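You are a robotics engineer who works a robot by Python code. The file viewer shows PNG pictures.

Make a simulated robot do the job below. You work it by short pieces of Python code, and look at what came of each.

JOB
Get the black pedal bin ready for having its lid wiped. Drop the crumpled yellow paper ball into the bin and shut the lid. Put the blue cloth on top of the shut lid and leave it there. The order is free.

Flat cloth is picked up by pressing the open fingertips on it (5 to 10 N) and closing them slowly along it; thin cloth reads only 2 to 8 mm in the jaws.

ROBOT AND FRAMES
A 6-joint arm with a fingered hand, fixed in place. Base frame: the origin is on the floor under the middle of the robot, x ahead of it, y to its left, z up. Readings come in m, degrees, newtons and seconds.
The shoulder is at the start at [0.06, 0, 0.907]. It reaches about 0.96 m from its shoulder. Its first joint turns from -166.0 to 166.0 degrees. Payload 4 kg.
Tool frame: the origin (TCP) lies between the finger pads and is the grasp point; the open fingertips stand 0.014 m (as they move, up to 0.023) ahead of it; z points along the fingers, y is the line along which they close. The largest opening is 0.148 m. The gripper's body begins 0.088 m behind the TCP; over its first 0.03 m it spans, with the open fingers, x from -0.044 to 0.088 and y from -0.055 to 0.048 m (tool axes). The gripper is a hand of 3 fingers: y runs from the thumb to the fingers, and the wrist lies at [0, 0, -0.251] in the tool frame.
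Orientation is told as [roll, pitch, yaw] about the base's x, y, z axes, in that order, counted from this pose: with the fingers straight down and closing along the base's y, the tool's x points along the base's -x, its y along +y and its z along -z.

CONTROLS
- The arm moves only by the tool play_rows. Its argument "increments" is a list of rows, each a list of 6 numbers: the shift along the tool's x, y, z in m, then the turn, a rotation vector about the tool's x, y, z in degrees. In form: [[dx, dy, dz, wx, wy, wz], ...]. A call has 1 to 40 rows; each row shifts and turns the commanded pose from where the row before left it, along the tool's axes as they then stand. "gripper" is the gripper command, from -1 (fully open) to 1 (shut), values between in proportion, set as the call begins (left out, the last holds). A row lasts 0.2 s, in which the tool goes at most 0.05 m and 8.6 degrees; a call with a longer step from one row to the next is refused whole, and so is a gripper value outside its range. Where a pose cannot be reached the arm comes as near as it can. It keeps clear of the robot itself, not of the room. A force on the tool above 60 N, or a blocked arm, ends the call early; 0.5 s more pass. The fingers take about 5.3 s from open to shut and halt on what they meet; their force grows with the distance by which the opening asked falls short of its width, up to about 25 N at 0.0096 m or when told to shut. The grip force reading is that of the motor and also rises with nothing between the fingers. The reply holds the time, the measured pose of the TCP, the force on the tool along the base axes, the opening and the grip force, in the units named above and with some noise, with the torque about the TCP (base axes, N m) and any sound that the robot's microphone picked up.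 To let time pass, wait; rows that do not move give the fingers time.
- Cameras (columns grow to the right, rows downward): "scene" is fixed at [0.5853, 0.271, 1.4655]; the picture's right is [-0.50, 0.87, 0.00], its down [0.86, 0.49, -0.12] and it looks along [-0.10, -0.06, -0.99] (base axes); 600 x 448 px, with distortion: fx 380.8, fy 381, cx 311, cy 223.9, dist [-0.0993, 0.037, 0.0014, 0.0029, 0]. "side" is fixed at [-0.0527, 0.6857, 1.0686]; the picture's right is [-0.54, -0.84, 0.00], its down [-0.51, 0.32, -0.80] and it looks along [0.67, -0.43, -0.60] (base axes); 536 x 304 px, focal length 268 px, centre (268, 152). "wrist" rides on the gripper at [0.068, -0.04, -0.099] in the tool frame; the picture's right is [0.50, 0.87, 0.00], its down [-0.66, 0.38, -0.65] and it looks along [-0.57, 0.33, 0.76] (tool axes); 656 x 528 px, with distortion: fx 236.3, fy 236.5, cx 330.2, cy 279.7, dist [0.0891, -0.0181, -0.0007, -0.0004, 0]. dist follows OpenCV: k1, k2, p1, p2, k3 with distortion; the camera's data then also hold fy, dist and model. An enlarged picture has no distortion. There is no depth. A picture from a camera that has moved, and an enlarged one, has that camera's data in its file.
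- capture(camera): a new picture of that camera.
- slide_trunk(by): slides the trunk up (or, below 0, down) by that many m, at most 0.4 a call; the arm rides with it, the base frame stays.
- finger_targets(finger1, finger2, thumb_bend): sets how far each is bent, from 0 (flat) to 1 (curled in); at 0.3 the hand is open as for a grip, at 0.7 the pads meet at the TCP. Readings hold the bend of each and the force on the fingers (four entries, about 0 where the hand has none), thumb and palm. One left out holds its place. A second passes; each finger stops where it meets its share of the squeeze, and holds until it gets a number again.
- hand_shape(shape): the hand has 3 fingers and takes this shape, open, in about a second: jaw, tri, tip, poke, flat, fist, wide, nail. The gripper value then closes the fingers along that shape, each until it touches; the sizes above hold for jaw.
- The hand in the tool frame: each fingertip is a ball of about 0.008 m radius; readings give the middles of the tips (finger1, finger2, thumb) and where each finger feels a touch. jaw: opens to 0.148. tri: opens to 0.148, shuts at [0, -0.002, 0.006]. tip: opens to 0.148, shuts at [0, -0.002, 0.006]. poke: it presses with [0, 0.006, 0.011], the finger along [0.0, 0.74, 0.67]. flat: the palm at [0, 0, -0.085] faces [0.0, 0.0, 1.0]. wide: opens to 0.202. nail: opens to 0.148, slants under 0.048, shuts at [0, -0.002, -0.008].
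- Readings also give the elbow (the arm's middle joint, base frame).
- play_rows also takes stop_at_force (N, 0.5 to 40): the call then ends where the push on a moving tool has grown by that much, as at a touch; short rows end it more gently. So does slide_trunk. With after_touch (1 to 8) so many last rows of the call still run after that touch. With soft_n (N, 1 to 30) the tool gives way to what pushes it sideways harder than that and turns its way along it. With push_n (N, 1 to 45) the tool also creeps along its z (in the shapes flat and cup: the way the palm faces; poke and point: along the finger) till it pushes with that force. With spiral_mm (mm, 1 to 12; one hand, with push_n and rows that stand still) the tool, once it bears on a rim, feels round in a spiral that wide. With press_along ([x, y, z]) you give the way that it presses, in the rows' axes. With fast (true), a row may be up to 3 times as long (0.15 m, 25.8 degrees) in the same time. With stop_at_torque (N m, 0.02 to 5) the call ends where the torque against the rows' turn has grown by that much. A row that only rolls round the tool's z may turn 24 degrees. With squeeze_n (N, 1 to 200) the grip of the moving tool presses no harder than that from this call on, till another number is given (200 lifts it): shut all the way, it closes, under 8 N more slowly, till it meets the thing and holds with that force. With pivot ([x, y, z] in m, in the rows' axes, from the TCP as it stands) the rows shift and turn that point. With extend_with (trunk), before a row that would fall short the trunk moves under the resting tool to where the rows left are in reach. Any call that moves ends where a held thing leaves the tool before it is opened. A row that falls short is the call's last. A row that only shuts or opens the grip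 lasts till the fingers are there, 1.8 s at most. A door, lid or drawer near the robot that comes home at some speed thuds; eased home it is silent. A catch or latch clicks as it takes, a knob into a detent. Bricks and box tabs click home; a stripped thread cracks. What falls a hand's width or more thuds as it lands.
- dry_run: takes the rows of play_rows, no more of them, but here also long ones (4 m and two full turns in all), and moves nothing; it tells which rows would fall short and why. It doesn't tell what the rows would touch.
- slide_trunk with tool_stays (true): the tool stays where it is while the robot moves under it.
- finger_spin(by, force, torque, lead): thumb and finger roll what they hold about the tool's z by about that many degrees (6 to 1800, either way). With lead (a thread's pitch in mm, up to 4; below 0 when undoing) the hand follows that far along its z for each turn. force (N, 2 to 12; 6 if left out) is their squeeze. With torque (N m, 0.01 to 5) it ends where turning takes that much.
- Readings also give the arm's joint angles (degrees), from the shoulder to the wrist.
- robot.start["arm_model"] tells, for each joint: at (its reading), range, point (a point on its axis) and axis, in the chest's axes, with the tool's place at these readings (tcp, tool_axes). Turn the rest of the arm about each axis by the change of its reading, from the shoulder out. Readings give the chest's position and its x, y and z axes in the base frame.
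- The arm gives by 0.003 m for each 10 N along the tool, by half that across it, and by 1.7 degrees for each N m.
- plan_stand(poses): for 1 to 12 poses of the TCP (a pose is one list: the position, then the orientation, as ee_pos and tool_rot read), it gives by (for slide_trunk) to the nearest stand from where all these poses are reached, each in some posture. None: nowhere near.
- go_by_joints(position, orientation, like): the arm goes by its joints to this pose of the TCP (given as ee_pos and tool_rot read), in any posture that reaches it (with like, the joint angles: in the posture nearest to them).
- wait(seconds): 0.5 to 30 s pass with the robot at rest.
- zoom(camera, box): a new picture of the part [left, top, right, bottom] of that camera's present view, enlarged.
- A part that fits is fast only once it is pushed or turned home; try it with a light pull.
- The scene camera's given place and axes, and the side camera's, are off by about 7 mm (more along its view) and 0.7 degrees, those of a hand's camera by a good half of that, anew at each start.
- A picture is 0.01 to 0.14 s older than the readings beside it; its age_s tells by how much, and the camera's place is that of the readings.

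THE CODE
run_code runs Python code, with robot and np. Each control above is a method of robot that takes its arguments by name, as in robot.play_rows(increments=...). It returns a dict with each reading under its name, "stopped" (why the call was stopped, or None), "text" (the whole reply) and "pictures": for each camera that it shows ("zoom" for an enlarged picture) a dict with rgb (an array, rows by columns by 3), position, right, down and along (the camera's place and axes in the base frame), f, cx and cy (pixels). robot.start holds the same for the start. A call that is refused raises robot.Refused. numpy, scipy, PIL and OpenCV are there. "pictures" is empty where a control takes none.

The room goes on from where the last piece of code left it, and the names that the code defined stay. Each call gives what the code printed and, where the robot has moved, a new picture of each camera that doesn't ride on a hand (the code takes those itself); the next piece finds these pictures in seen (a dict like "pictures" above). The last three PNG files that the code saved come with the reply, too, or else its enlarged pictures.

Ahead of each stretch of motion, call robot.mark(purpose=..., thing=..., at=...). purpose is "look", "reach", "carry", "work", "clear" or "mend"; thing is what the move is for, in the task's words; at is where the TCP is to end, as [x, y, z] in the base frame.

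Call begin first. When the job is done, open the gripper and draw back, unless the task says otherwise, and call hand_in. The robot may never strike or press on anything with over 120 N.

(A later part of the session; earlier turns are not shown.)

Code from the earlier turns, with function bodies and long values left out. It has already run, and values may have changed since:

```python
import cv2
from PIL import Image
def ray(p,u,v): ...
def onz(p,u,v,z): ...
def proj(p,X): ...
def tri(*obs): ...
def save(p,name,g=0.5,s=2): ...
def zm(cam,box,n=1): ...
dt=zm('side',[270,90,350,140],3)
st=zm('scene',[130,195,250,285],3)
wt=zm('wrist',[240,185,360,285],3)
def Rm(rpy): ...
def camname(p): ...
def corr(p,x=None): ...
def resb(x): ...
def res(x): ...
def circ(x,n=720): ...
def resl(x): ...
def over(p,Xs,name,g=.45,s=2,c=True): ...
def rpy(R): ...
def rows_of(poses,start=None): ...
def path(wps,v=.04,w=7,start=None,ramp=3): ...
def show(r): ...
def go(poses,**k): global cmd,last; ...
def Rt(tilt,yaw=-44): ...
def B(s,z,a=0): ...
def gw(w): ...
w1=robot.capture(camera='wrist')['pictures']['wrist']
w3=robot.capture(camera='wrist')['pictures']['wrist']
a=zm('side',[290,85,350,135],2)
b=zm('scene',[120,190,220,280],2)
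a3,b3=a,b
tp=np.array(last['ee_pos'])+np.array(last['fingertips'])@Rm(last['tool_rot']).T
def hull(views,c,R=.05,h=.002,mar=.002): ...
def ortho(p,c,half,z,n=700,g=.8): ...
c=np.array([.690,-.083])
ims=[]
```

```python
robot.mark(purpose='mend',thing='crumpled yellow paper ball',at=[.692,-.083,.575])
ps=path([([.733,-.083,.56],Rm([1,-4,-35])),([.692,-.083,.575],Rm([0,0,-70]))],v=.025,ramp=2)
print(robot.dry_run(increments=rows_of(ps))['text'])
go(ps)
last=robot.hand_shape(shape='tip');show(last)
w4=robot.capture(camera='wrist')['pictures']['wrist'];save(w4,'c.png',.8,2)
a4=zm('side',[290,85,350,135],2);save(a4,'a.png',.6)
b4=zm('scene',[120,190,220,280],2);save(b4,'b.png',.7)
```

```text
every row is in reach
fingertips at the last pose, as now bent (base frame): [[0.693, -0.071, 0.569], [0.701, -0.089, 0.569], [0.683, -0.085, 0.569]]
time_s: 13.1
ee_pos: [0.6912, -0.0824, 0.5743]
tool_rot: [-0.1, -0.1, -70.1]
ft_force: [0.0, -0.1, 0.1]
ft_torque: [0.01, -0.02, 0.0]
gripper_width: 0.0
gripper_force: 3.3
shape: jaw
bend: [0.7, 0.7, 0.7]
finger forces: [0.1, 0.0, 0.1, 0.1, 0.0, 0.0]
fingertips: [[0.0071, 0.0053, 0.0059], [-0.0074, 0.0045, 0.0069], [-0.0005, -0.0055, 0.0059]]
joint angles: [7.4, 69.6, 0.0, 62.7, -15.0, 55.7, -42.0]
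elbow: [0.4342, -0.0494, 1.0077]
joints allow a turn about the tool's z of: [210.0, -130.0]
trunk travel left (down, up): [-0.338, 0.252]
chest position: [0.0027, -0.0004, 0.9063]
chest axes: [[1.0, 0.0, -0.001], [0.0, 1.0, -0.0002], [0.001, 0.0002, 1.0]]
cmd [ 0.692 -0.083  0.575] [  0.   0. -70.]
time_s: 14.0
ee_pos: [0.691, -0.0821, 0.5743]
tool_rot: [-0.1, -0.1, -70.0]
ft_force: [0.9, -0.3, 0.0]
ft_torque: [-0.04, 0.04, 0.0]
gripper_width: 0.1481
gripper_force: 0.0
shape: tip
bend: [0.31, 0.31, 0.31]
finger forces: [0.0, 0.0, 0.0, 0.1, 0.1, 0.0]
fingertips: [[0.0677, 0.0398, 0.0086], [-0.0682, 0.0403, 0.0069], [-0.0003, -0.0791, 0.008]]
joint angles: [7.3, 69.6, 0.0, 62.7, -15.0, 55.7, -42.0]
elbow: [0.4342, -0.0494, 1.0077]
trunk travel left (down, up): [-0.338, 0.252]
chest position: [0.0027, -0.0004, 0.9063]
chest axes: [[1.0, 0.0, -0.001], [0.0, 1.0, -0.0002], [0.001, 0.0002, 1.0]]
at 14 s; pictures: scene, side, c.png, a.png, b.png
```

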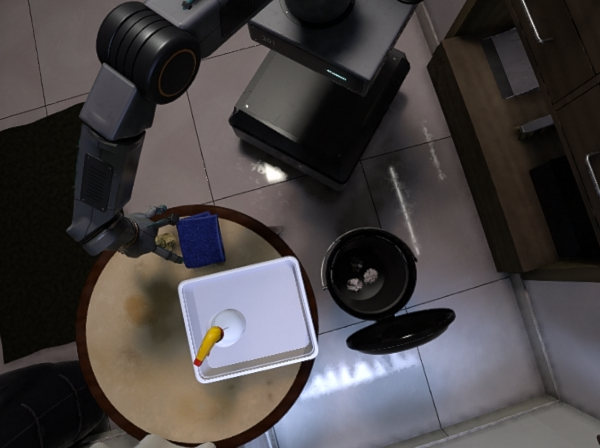

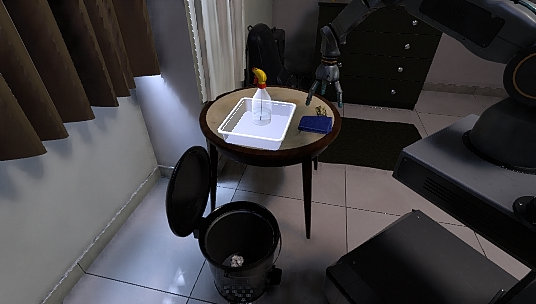

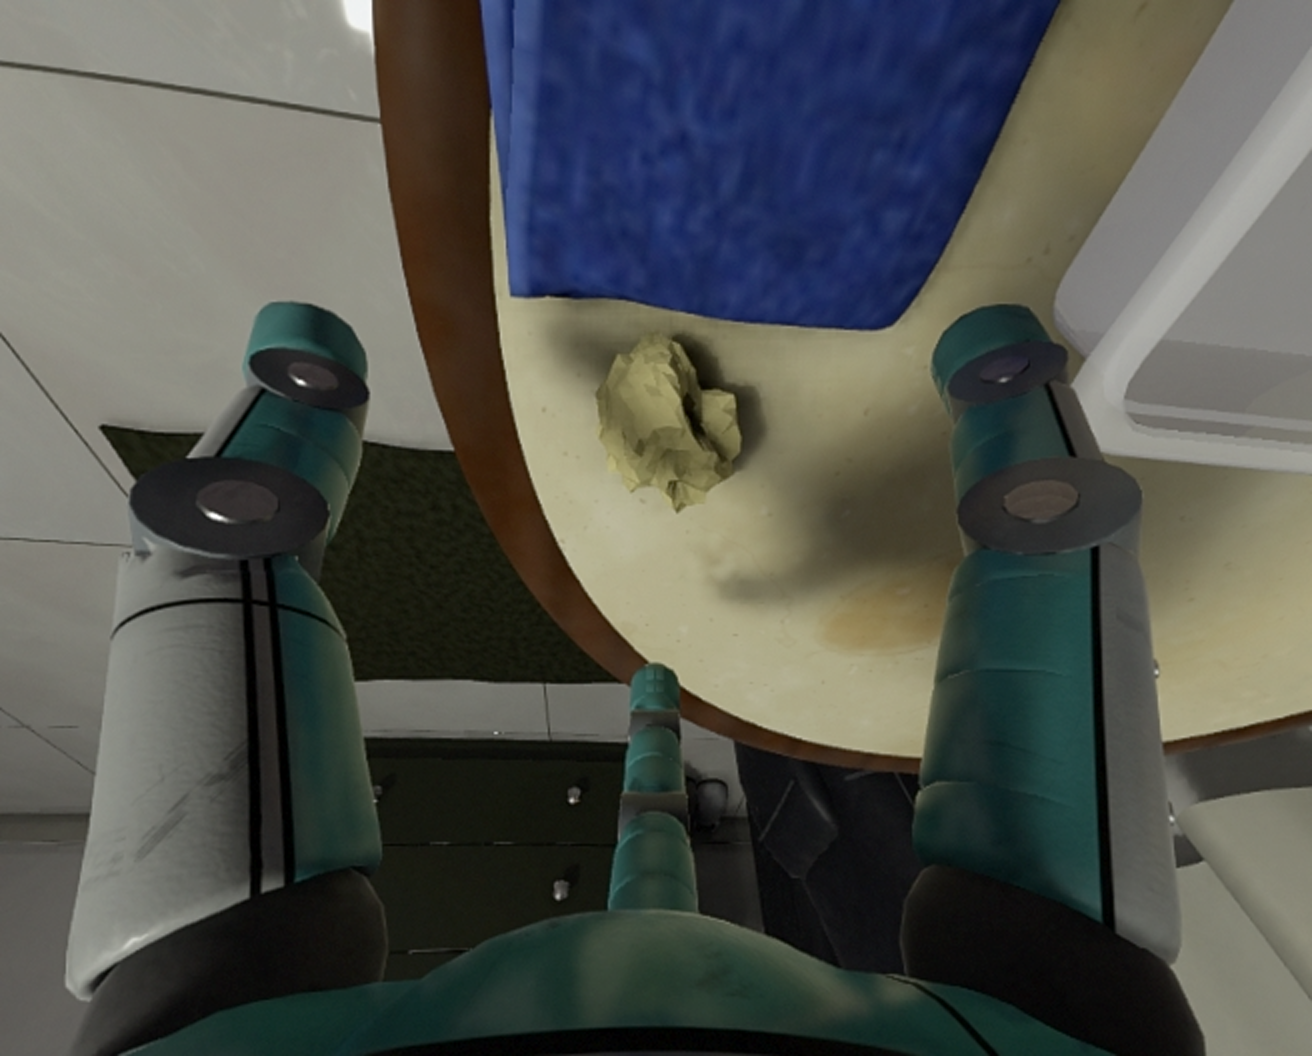

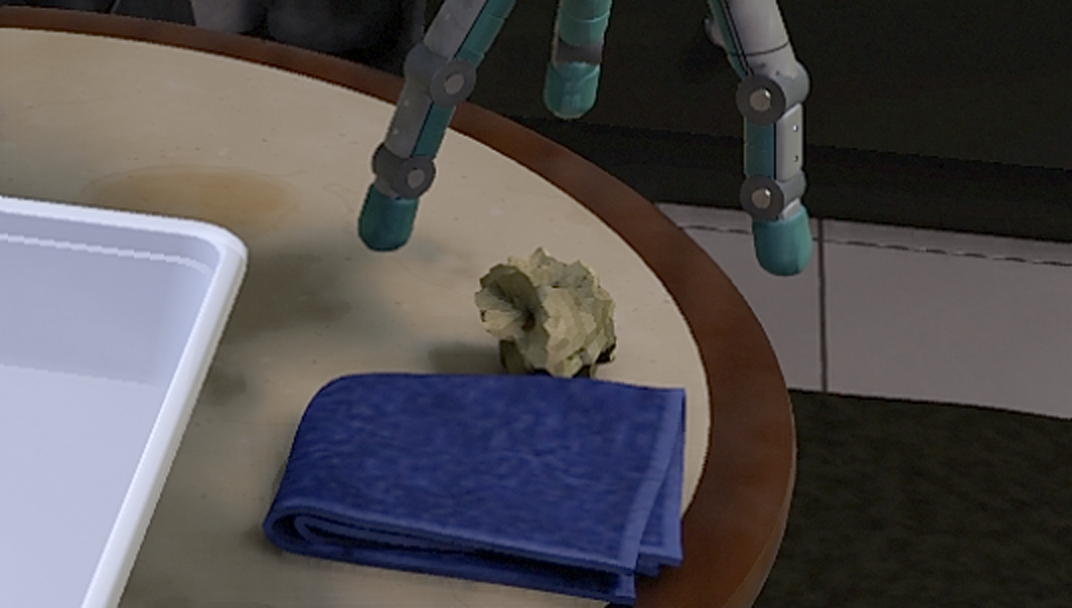

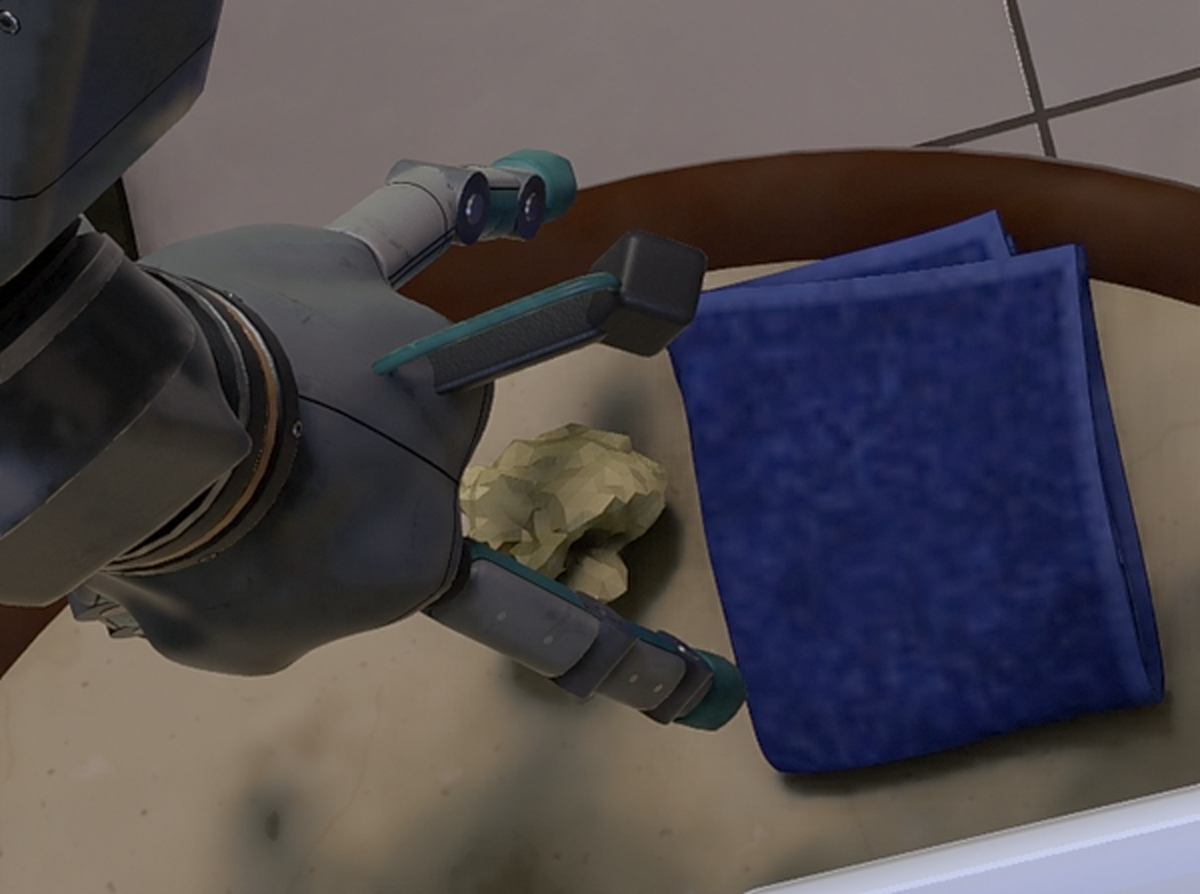

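```python
bc,e=tri((corr(w4),668/2,422/2),(corr(a4),548/2,314/2),(corr(b4),565/2,512/2));print(bc,e)
ims=[];c=bc[:2]
for p in (w4,b4):
    im,px=ortho(p,c,.07,bc[2],600)
    for a_ in (-40,80,200):
        d=np.array([np.cos(np.radians(a_)),np.sin(np.radians(a_))])
        cv2.line(im,px(c),px(c+.048*d),(255,0,0),1);cv2.circle(im,px(c+.048*d),34,(255,0,0),1)
    cv2.circle(im,px(c),int(.025/.14*600),(0,255,0),1);ims.append(im)
Image.fromarray(np.hstack(ims)).save('a.png')
```

```text
[ 0.6938 -0.0771  0.5175] [0.0008, 0.0007, 0.0015]
at 14 s; pictures: a.png
```

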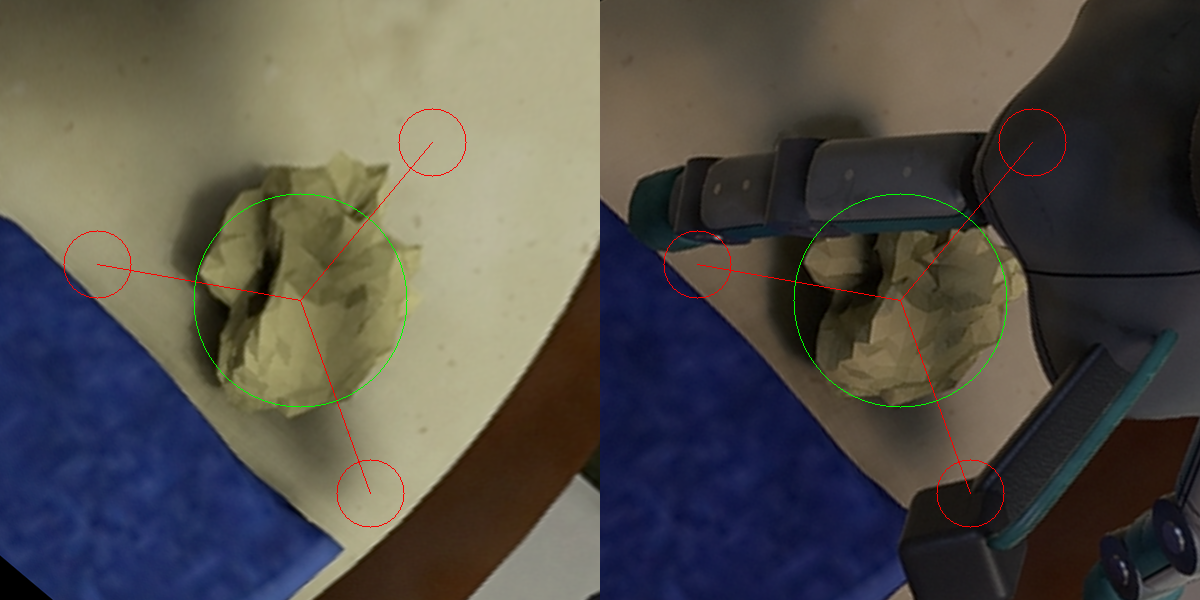

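```python
robot.mark(purpose='mend',thing='crumpled yellow paper ball',at=[.6945,-.078,.529])
go(path([([.6948,-.0782,.530],Rm([0,0,-70]))],v=.006,ramp=2),gripper=gw(.075),squeeze_n=8)
w5=robot.capture(camera='wrist')['pictures']['wrist'];save(w5,'c.png',.8,2)
a5=zm('side',[290,85,350,135],2);save(a5,'a.png',.6)
def tipsw(r): return np.array(r['ee_pos'])+np.array(r['fingertips'])@Rm(r['tool_rot']).T
print(tipsw(last))
```

```text
time_s: 16.6
ee_pos: [0.6944, -0.0775, 0.5294]
tool_rot: [-0.1, -0.1, -70.0]
ft_force: [0.2, -0.4, -0.1]
ft_torque: [0.05, 0.02, 0.01]
gripper_width: 0.0753
gripper_force: 0.0
shape: tip
bend: [0.5, 0.5, 0.49]
finger forces: [0.0, 0.0, 0.0, 0.0, 0.1, 0.0]
fingertips: [[0.0389, 0.0234, 0.0058], [-0.0388, 0.023, 0.0054], [0.0007, -0.0452, 0.0055]]
joint angles: [6.9, 75.0, 0.0, 59.0, -14.4, 53.6, -41.0]
elbow: [0.4456, -0.0471, 0.9699]
joints allow a turn about the tool's z of: [210.0, -130.0]
trunk travel left (down, up): [-0.338, 0.252]
chest position: [0.0027, -0.0004, 0.9063]
chest axes: [[1.0, 0.0, -0.001], [0.0, 1.0, -0.0002], [0.001, 0.0002, 1.0]]
cmd [ 0.6948 -0.0782  0.53  ] [  0.   0. -70.]
[[ 0.7031 -0.033   0.5235]
 [ 0.7293 -0.1061  0.524 ]
 [ 0.6517 -0.0923  0.524 ]]
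at 17 s; pictures: scene, side, c.png, a.png
```

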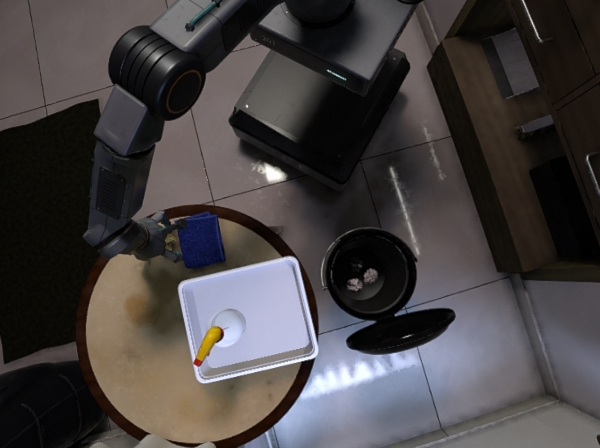

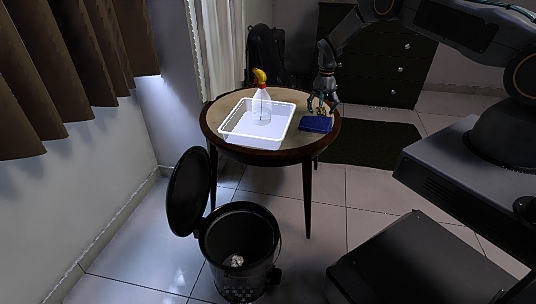

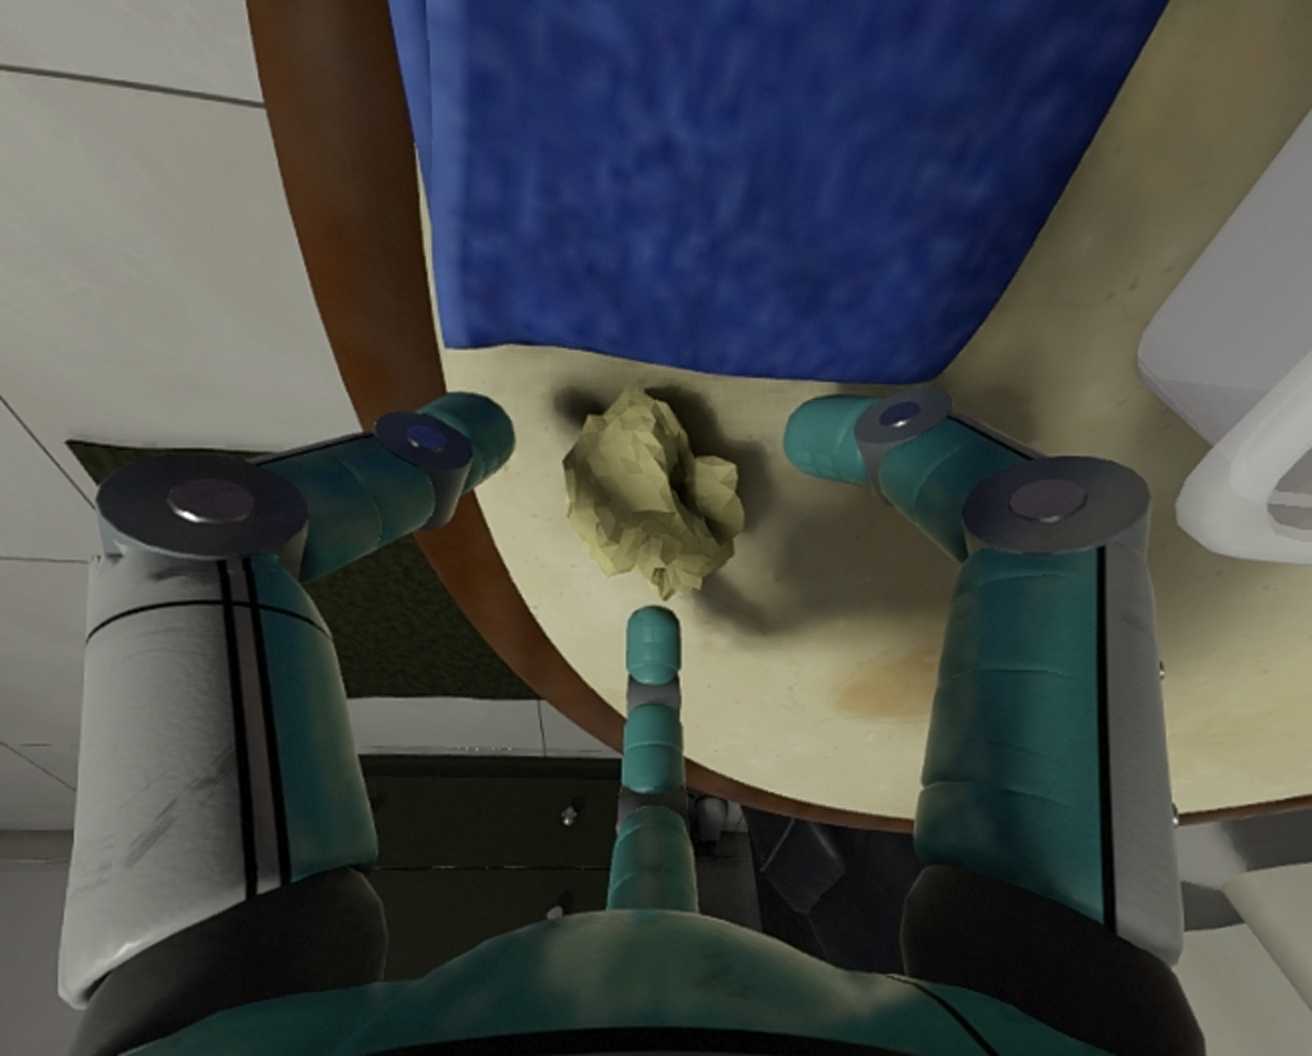

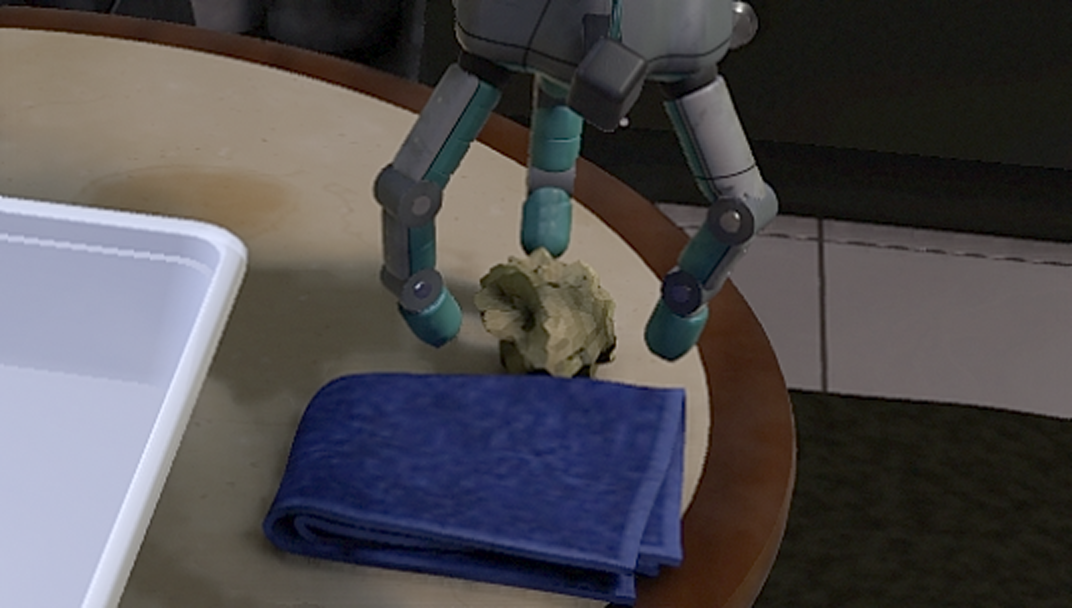

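```python
robot.mark(purpose='mend',thing='crumpled yellow paper ball',at=[.6945,-.078,.523])
Rg=Rm([0,0,-70])
go([(np.array([.6948,-.0782,z]),Rg) for z in (.526,.523,.523,.523,.523,.523,.523,.523)],gripper=gw(.038),squeeze_n=8)
w5=robot.capture(camera='wrist')['pictures']['wrist'];save(w5,'c.png',.8,2)
a5=zm('side',[290,85,350,135],2);save(a5,'a.png',.6)
print(tipsw(last))
```

```text
time_s: 18.2
ee_pos: [0.6958, -0.0774, 0.5232]
tool_rot: [-0.1, -0.1, -70.0]
ft_force: [0.4, -1.1, 1.1]
mean force: [-0.03, -0.2, 0.53]
ft_torque: [0.01, -0.01, -0.01]
gripper_width: 0.0479
gripper_force: 7.9
shape: tip
bend: [0.59, 0.59, 0.57]
finger forces: [4.8, 4.7, 0.0, 0.0, 4.2, 0.0]
fingertips: [[0.0259, 0.0145, 0.0048], [-0.0247, 0.014, 0.005], [0.0004, -0.0289, 0.0048]]
touch: [[0.0216, 0.0104, 0.0048], [-0.0198, 0.012, 0.0053], [0.0012, -0.0242, 0.0068]]
joint angles: [6.9, 76.0, 0.0, 58.1, -14.4, 53.6, -40.9]
elbow: [0.4483, -0.0455, 0.9643]
joints allow a turn about the tool's z of: [210.0, -130.0]
trunk travel left (down, up): [-0.338, 0.252]
chest position: [0.0027, -0.0004, 0.9063]
chest axes: [[1.0, 0.0, -0.001], [0.0, 1.0, -0.0002], [0.001, 0.0002, 1.0]]
cmd [ 0.6948 -0.0782  0.523 ] [  0.   0. -70.]
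[[ 0.7006 -0.0481  0.5183]
 [ 0.7174 -0.0958  0.5182]
 [ 0.6685 -0.0869  0.5184]]
at 18 s; pictures: scene, side, c.png, a.png
```

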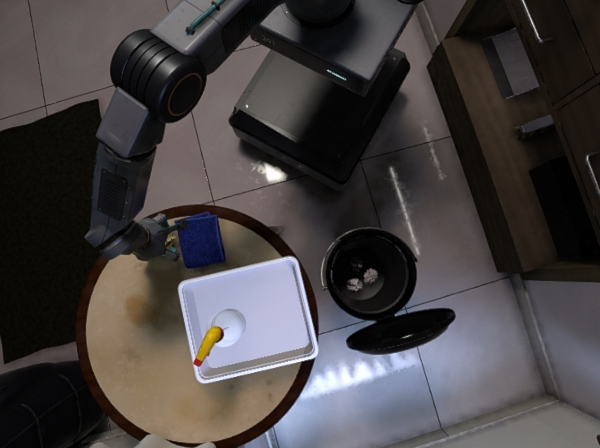

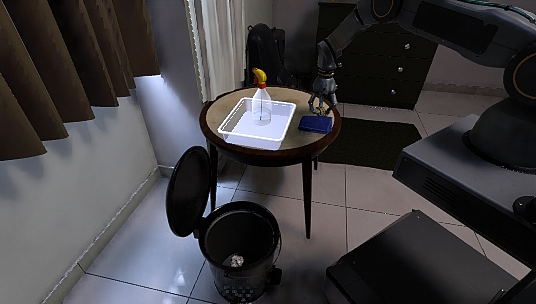

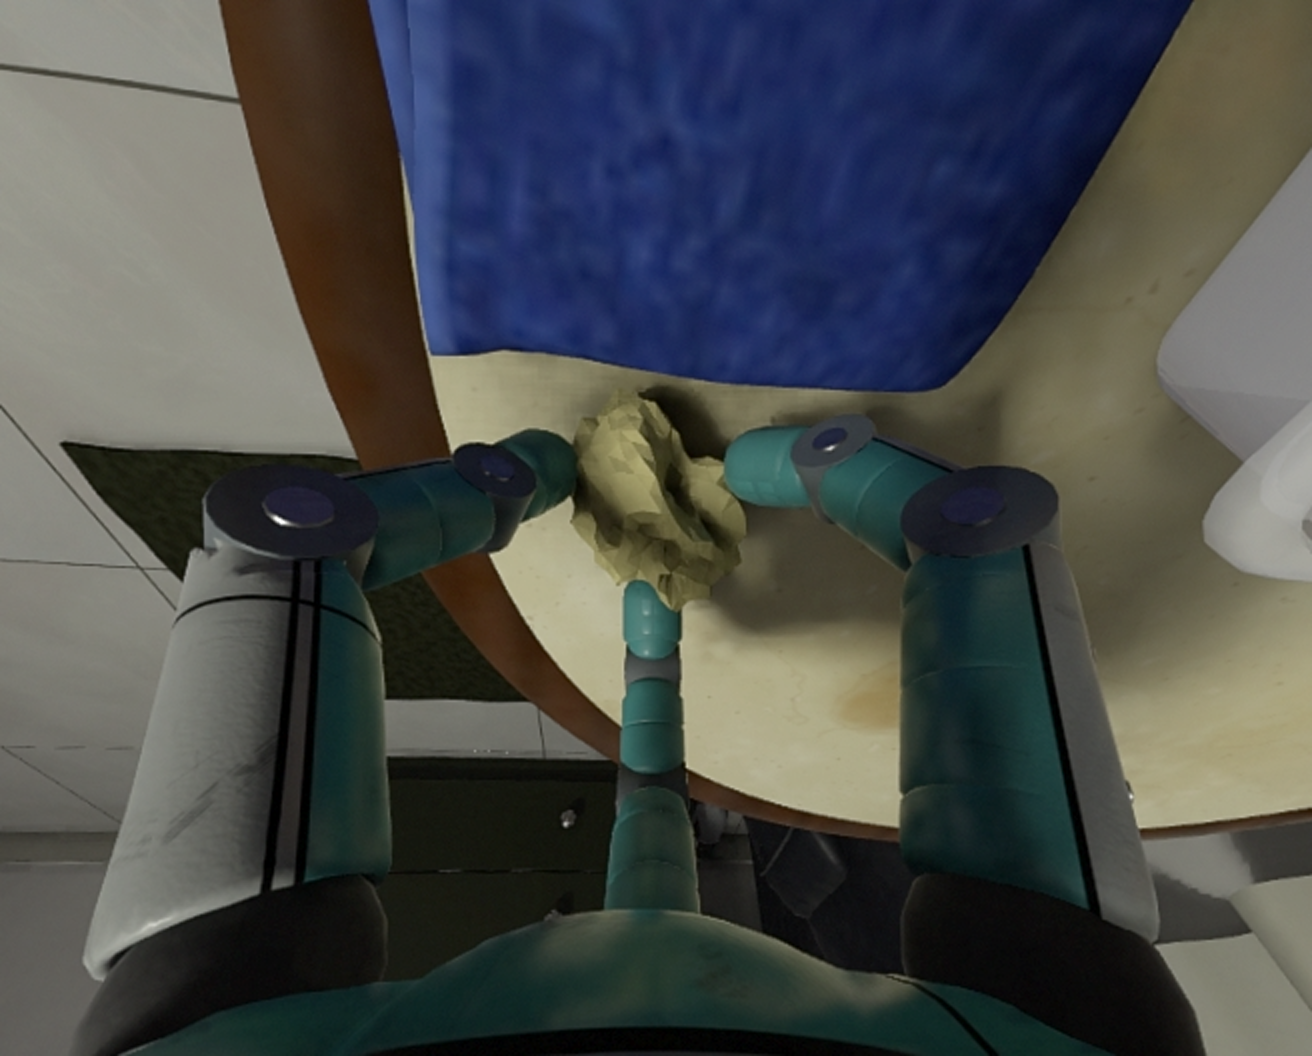

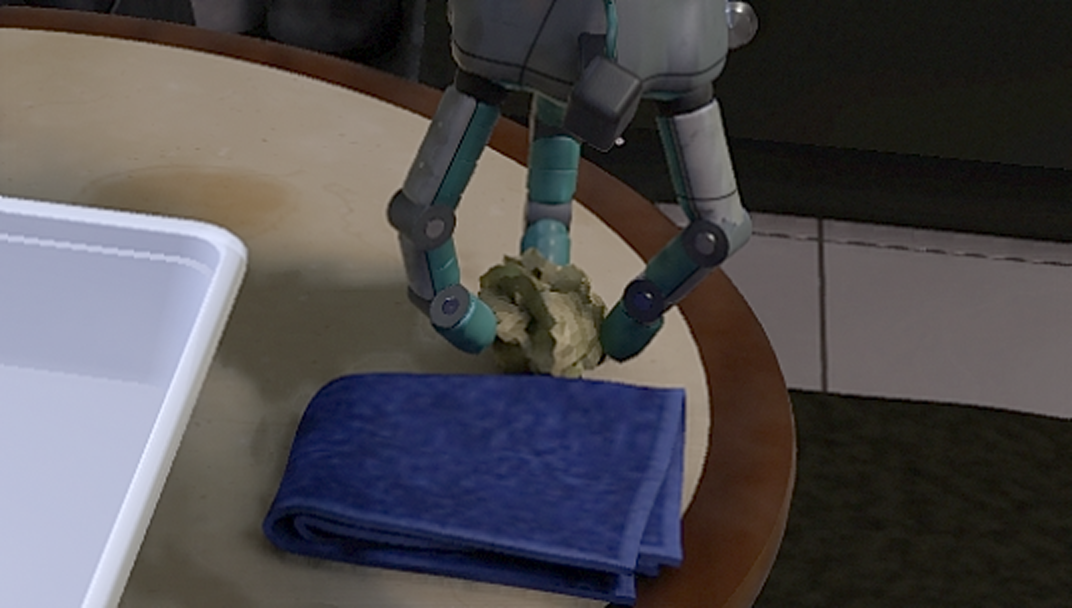

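```python
tgt=B(-.015,.305)
ps=path([([.675,-.065,.59],Rm([0,0,-68])),([.54,.13,.625],Rm([0,0,-58])),([.478,.36,.55],Rm([0,0,-48])),(B(-.015,.42),Rt(0)),(tgt,Rt(0))],v=.04)
d=robot.dry_run(increments=rows_of(ps));print(len(ps),d['text'])
if d['text'].startswith('every'):
    robot.mark(purpose='carry',thing='crumpled yellow paper ball',at=list(map(float,tgt)))
    go(ps)
w6=robot.capture(camera='wrist')['pictures']['wrist'];save(w6,'c.png',.6,2)
```

```text
24 every row is in reach
fingertips at the last pose, as now bent (base frame): [[0.474, 0.461, 0.299], [0.51, 0.424, 0.299], [0.462, 0.411, 0.299]]
time_s: 19.6
ee_pos: [0.6469, -0.037, 0.6038]
tool_rot: [0.3, -0.3, -65.8]
ft_force: [0.4, 0.2, -0.2]
ft_torque: [0.0, 0.01, -0.03]
gripper_width: 0.0371
gripper_force: 0.1
shape: tip
bend: [0.6, 0.6, 0.6]
finger forces: [0.1, 0.1, 0.0, 0.0, 0.1, 0.1]
fingertips: [[0.0232, 0.0136, 0.0059], [-0.023, 0.0129, 0.0068], [0.0002, -0.0274, 0.0065]]
joint angles: [3.5, 59.7, 0.0, 80.6, -12.2, 45.7, -39.4]
elbow: [0.4175, -0.023, 1.0737]
joints allow a turn about the tool's z of: [210.0, -130.0]
trunk travel left (down, up): [-0.338, 0.252]
chest position: [0.0026, -0.0003, 0.9062]
chest axes: [[1.0, -0.0001, -0.0009], [0.0001, 1.0, -0.0003], [0.0009, 0.0003, 1.0]]
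stopped in row 5: the held thing left the tool; the commanded pose is now the measured one
cmd [ 0.6469 -0.037   0.6038] [  0.3  -0.3 -65.8]
at 20 s; pictures: scene, side, c.png
```

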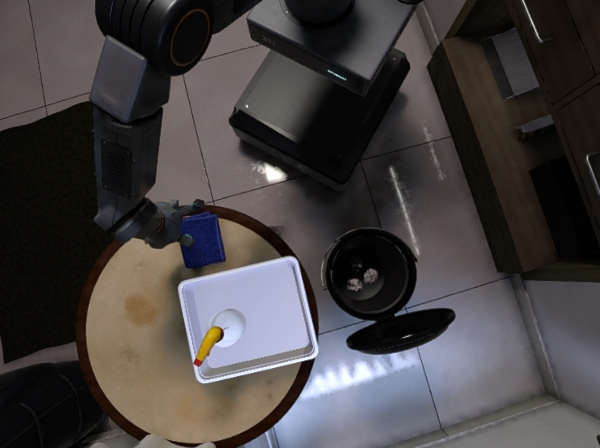

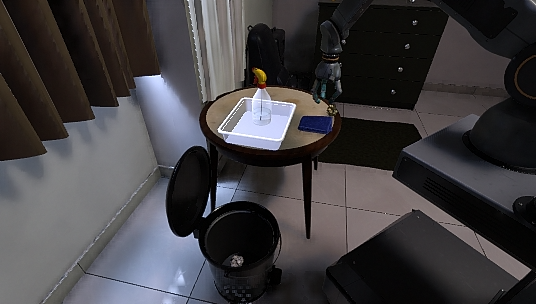

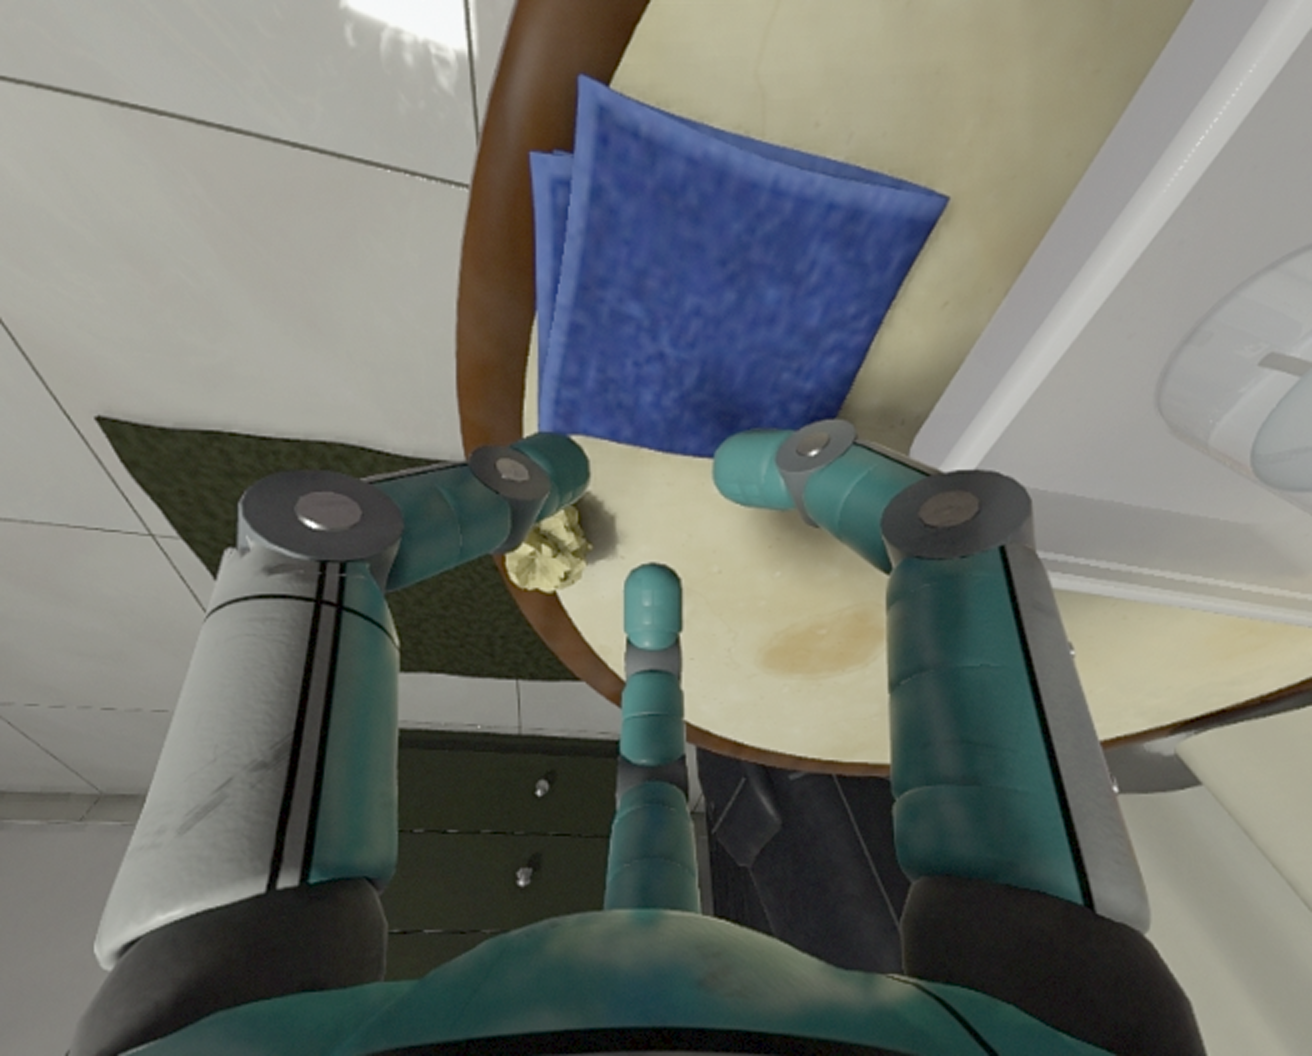

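```python
w7=zm('wrist',[220,220,340,320],1);save(w7,'c.png',.8,2)
a7=zm('side',[295,90,355,135],2);save(a7,'a.png',.6)
b7=zm('scene',[120,190,220,280],2);save(b7,'b.png',.7)
```

```text
at 20 s; pictures: c.png, a.png, b.png
```

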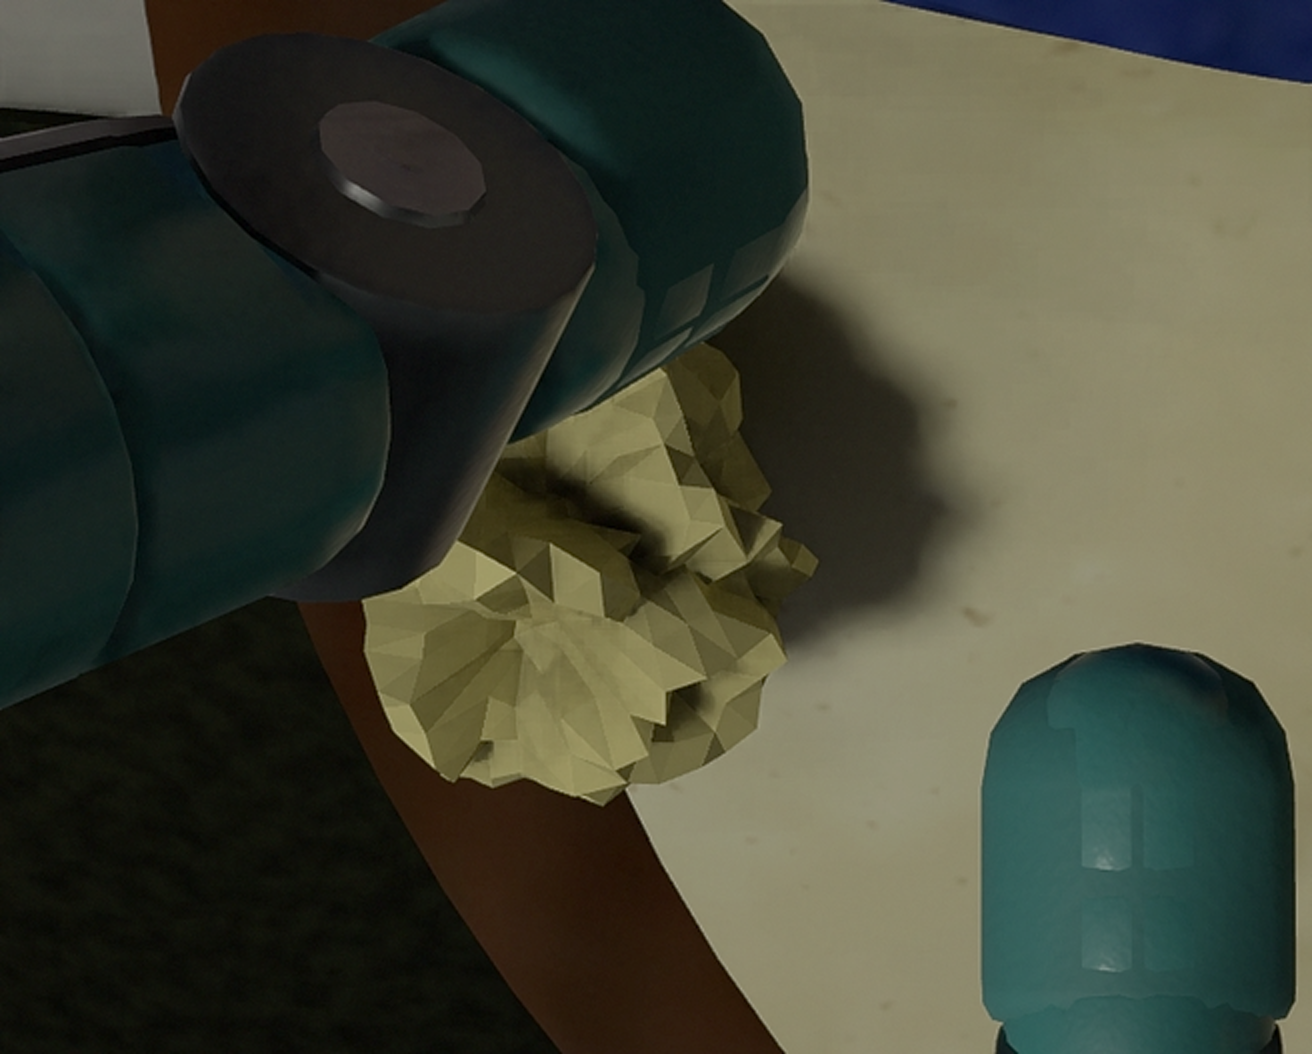

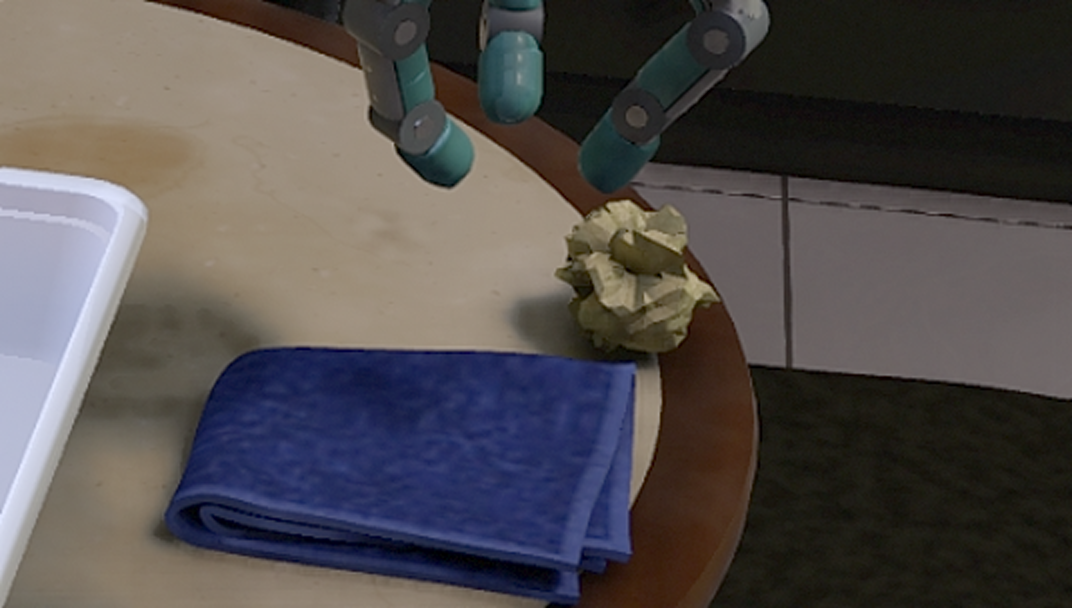

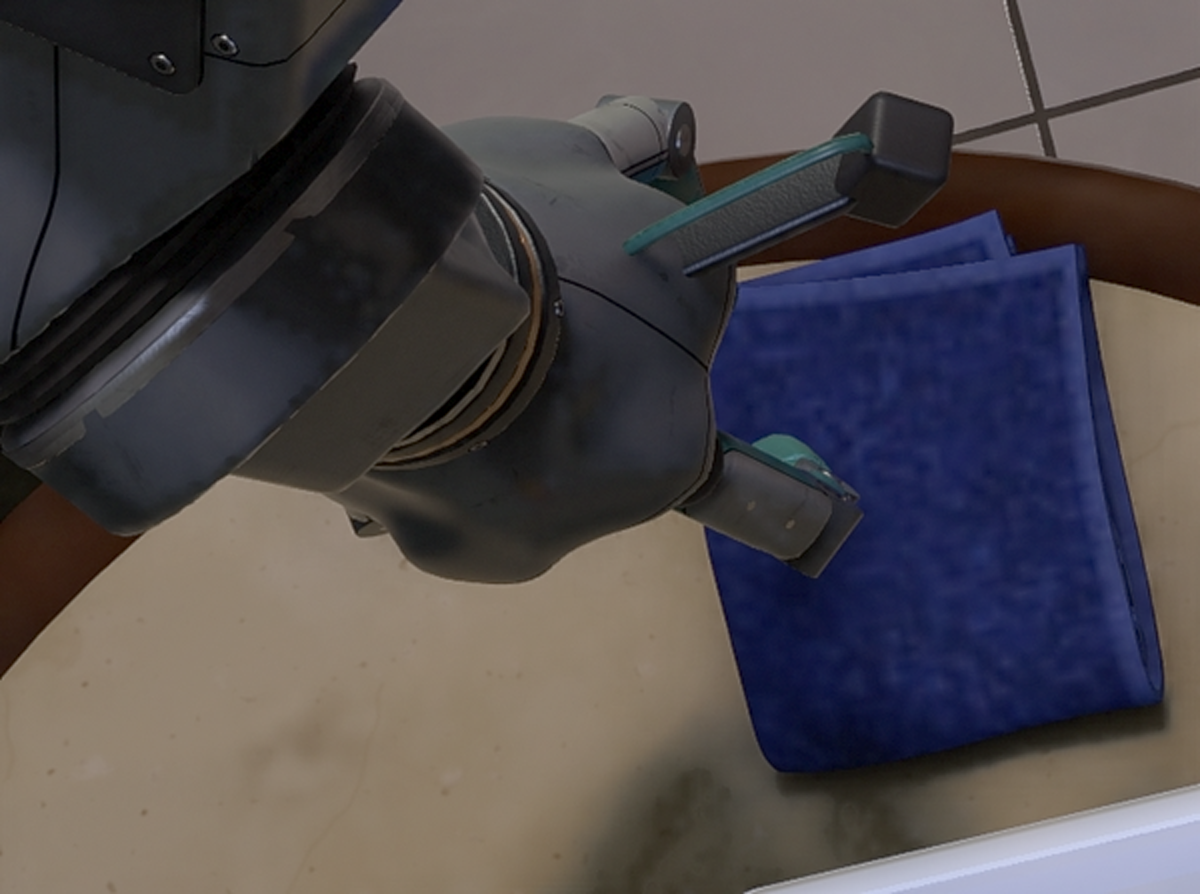

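```python
bc,e=tri((corr(w7),575/2,555/2),(corr(a7),633/2,277/2));print(bc,e)
Rg=Rm([0,0,-66])
robot.mark(purpose='mend',thing='crumpled yellow paper ball',at=[float(bc[0]),float(bc[1]),.513])
go(path([([bc[0],bc[1],.565],Rg)],v=.016,ramp=2),gripper=gw(.082))
w8=robot.capture(camera='wrist')['pictures']['wrist'];save(w8,'c.png',.8,2)
a8=zm('side',[295,90,355,135],2);save(a8,'a.png',.6)
b8=zm('scene',[110,180,210,270],2);save(b8,'b.png',.7)
```

```text
[ 0.6811 -0.1326  0.5091] [0.0007, 0.0007]
time_s: 22.0
ee_pos: [0.681, -0.1318, 0.5647]
tool_rot: [0.0, -0.1, -65.8]
ft_force: [1.3, -0.8, 0.2]
ft_torque: [0.04, -0.04, 0.0]
gripper_width: 0.0811
gripper_force: 0.0
shape: tip
bend: [0.48, 0.48, 0.48]
finger forces: [0.0, 0.0, 0.0, 0.0, 0.1, 0.0]
fingertips: [[0.0419, 0.0245, 0.0059], [-0.042, 0.0238, 0.006], [0.0005, -0.0499, 0.0059]]
joint angles: [12.0, 70.2, 0.0, 63.2, -14.4, 54.2, -50.6]
elbow: [0.4323, -0.0797, 1.0039]
joints allow a turn about the tool's z of: [220.0, -120.0]
trunk travel left (down, up): [-0.338, 0.252]
chest position: [0.0027, -0.0005, 0.9063]
chest axes: [[1.0, 0.0, -0.001], [0.0, 1.0, -0.0001], [0.001, 0.0001, 1.0]]
cmd [ 0.6811 -0.1326  0.565 ] [  0.   0. -66.]
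at 22 s; pictures: scene, side, c.png, a.png, b.png
```

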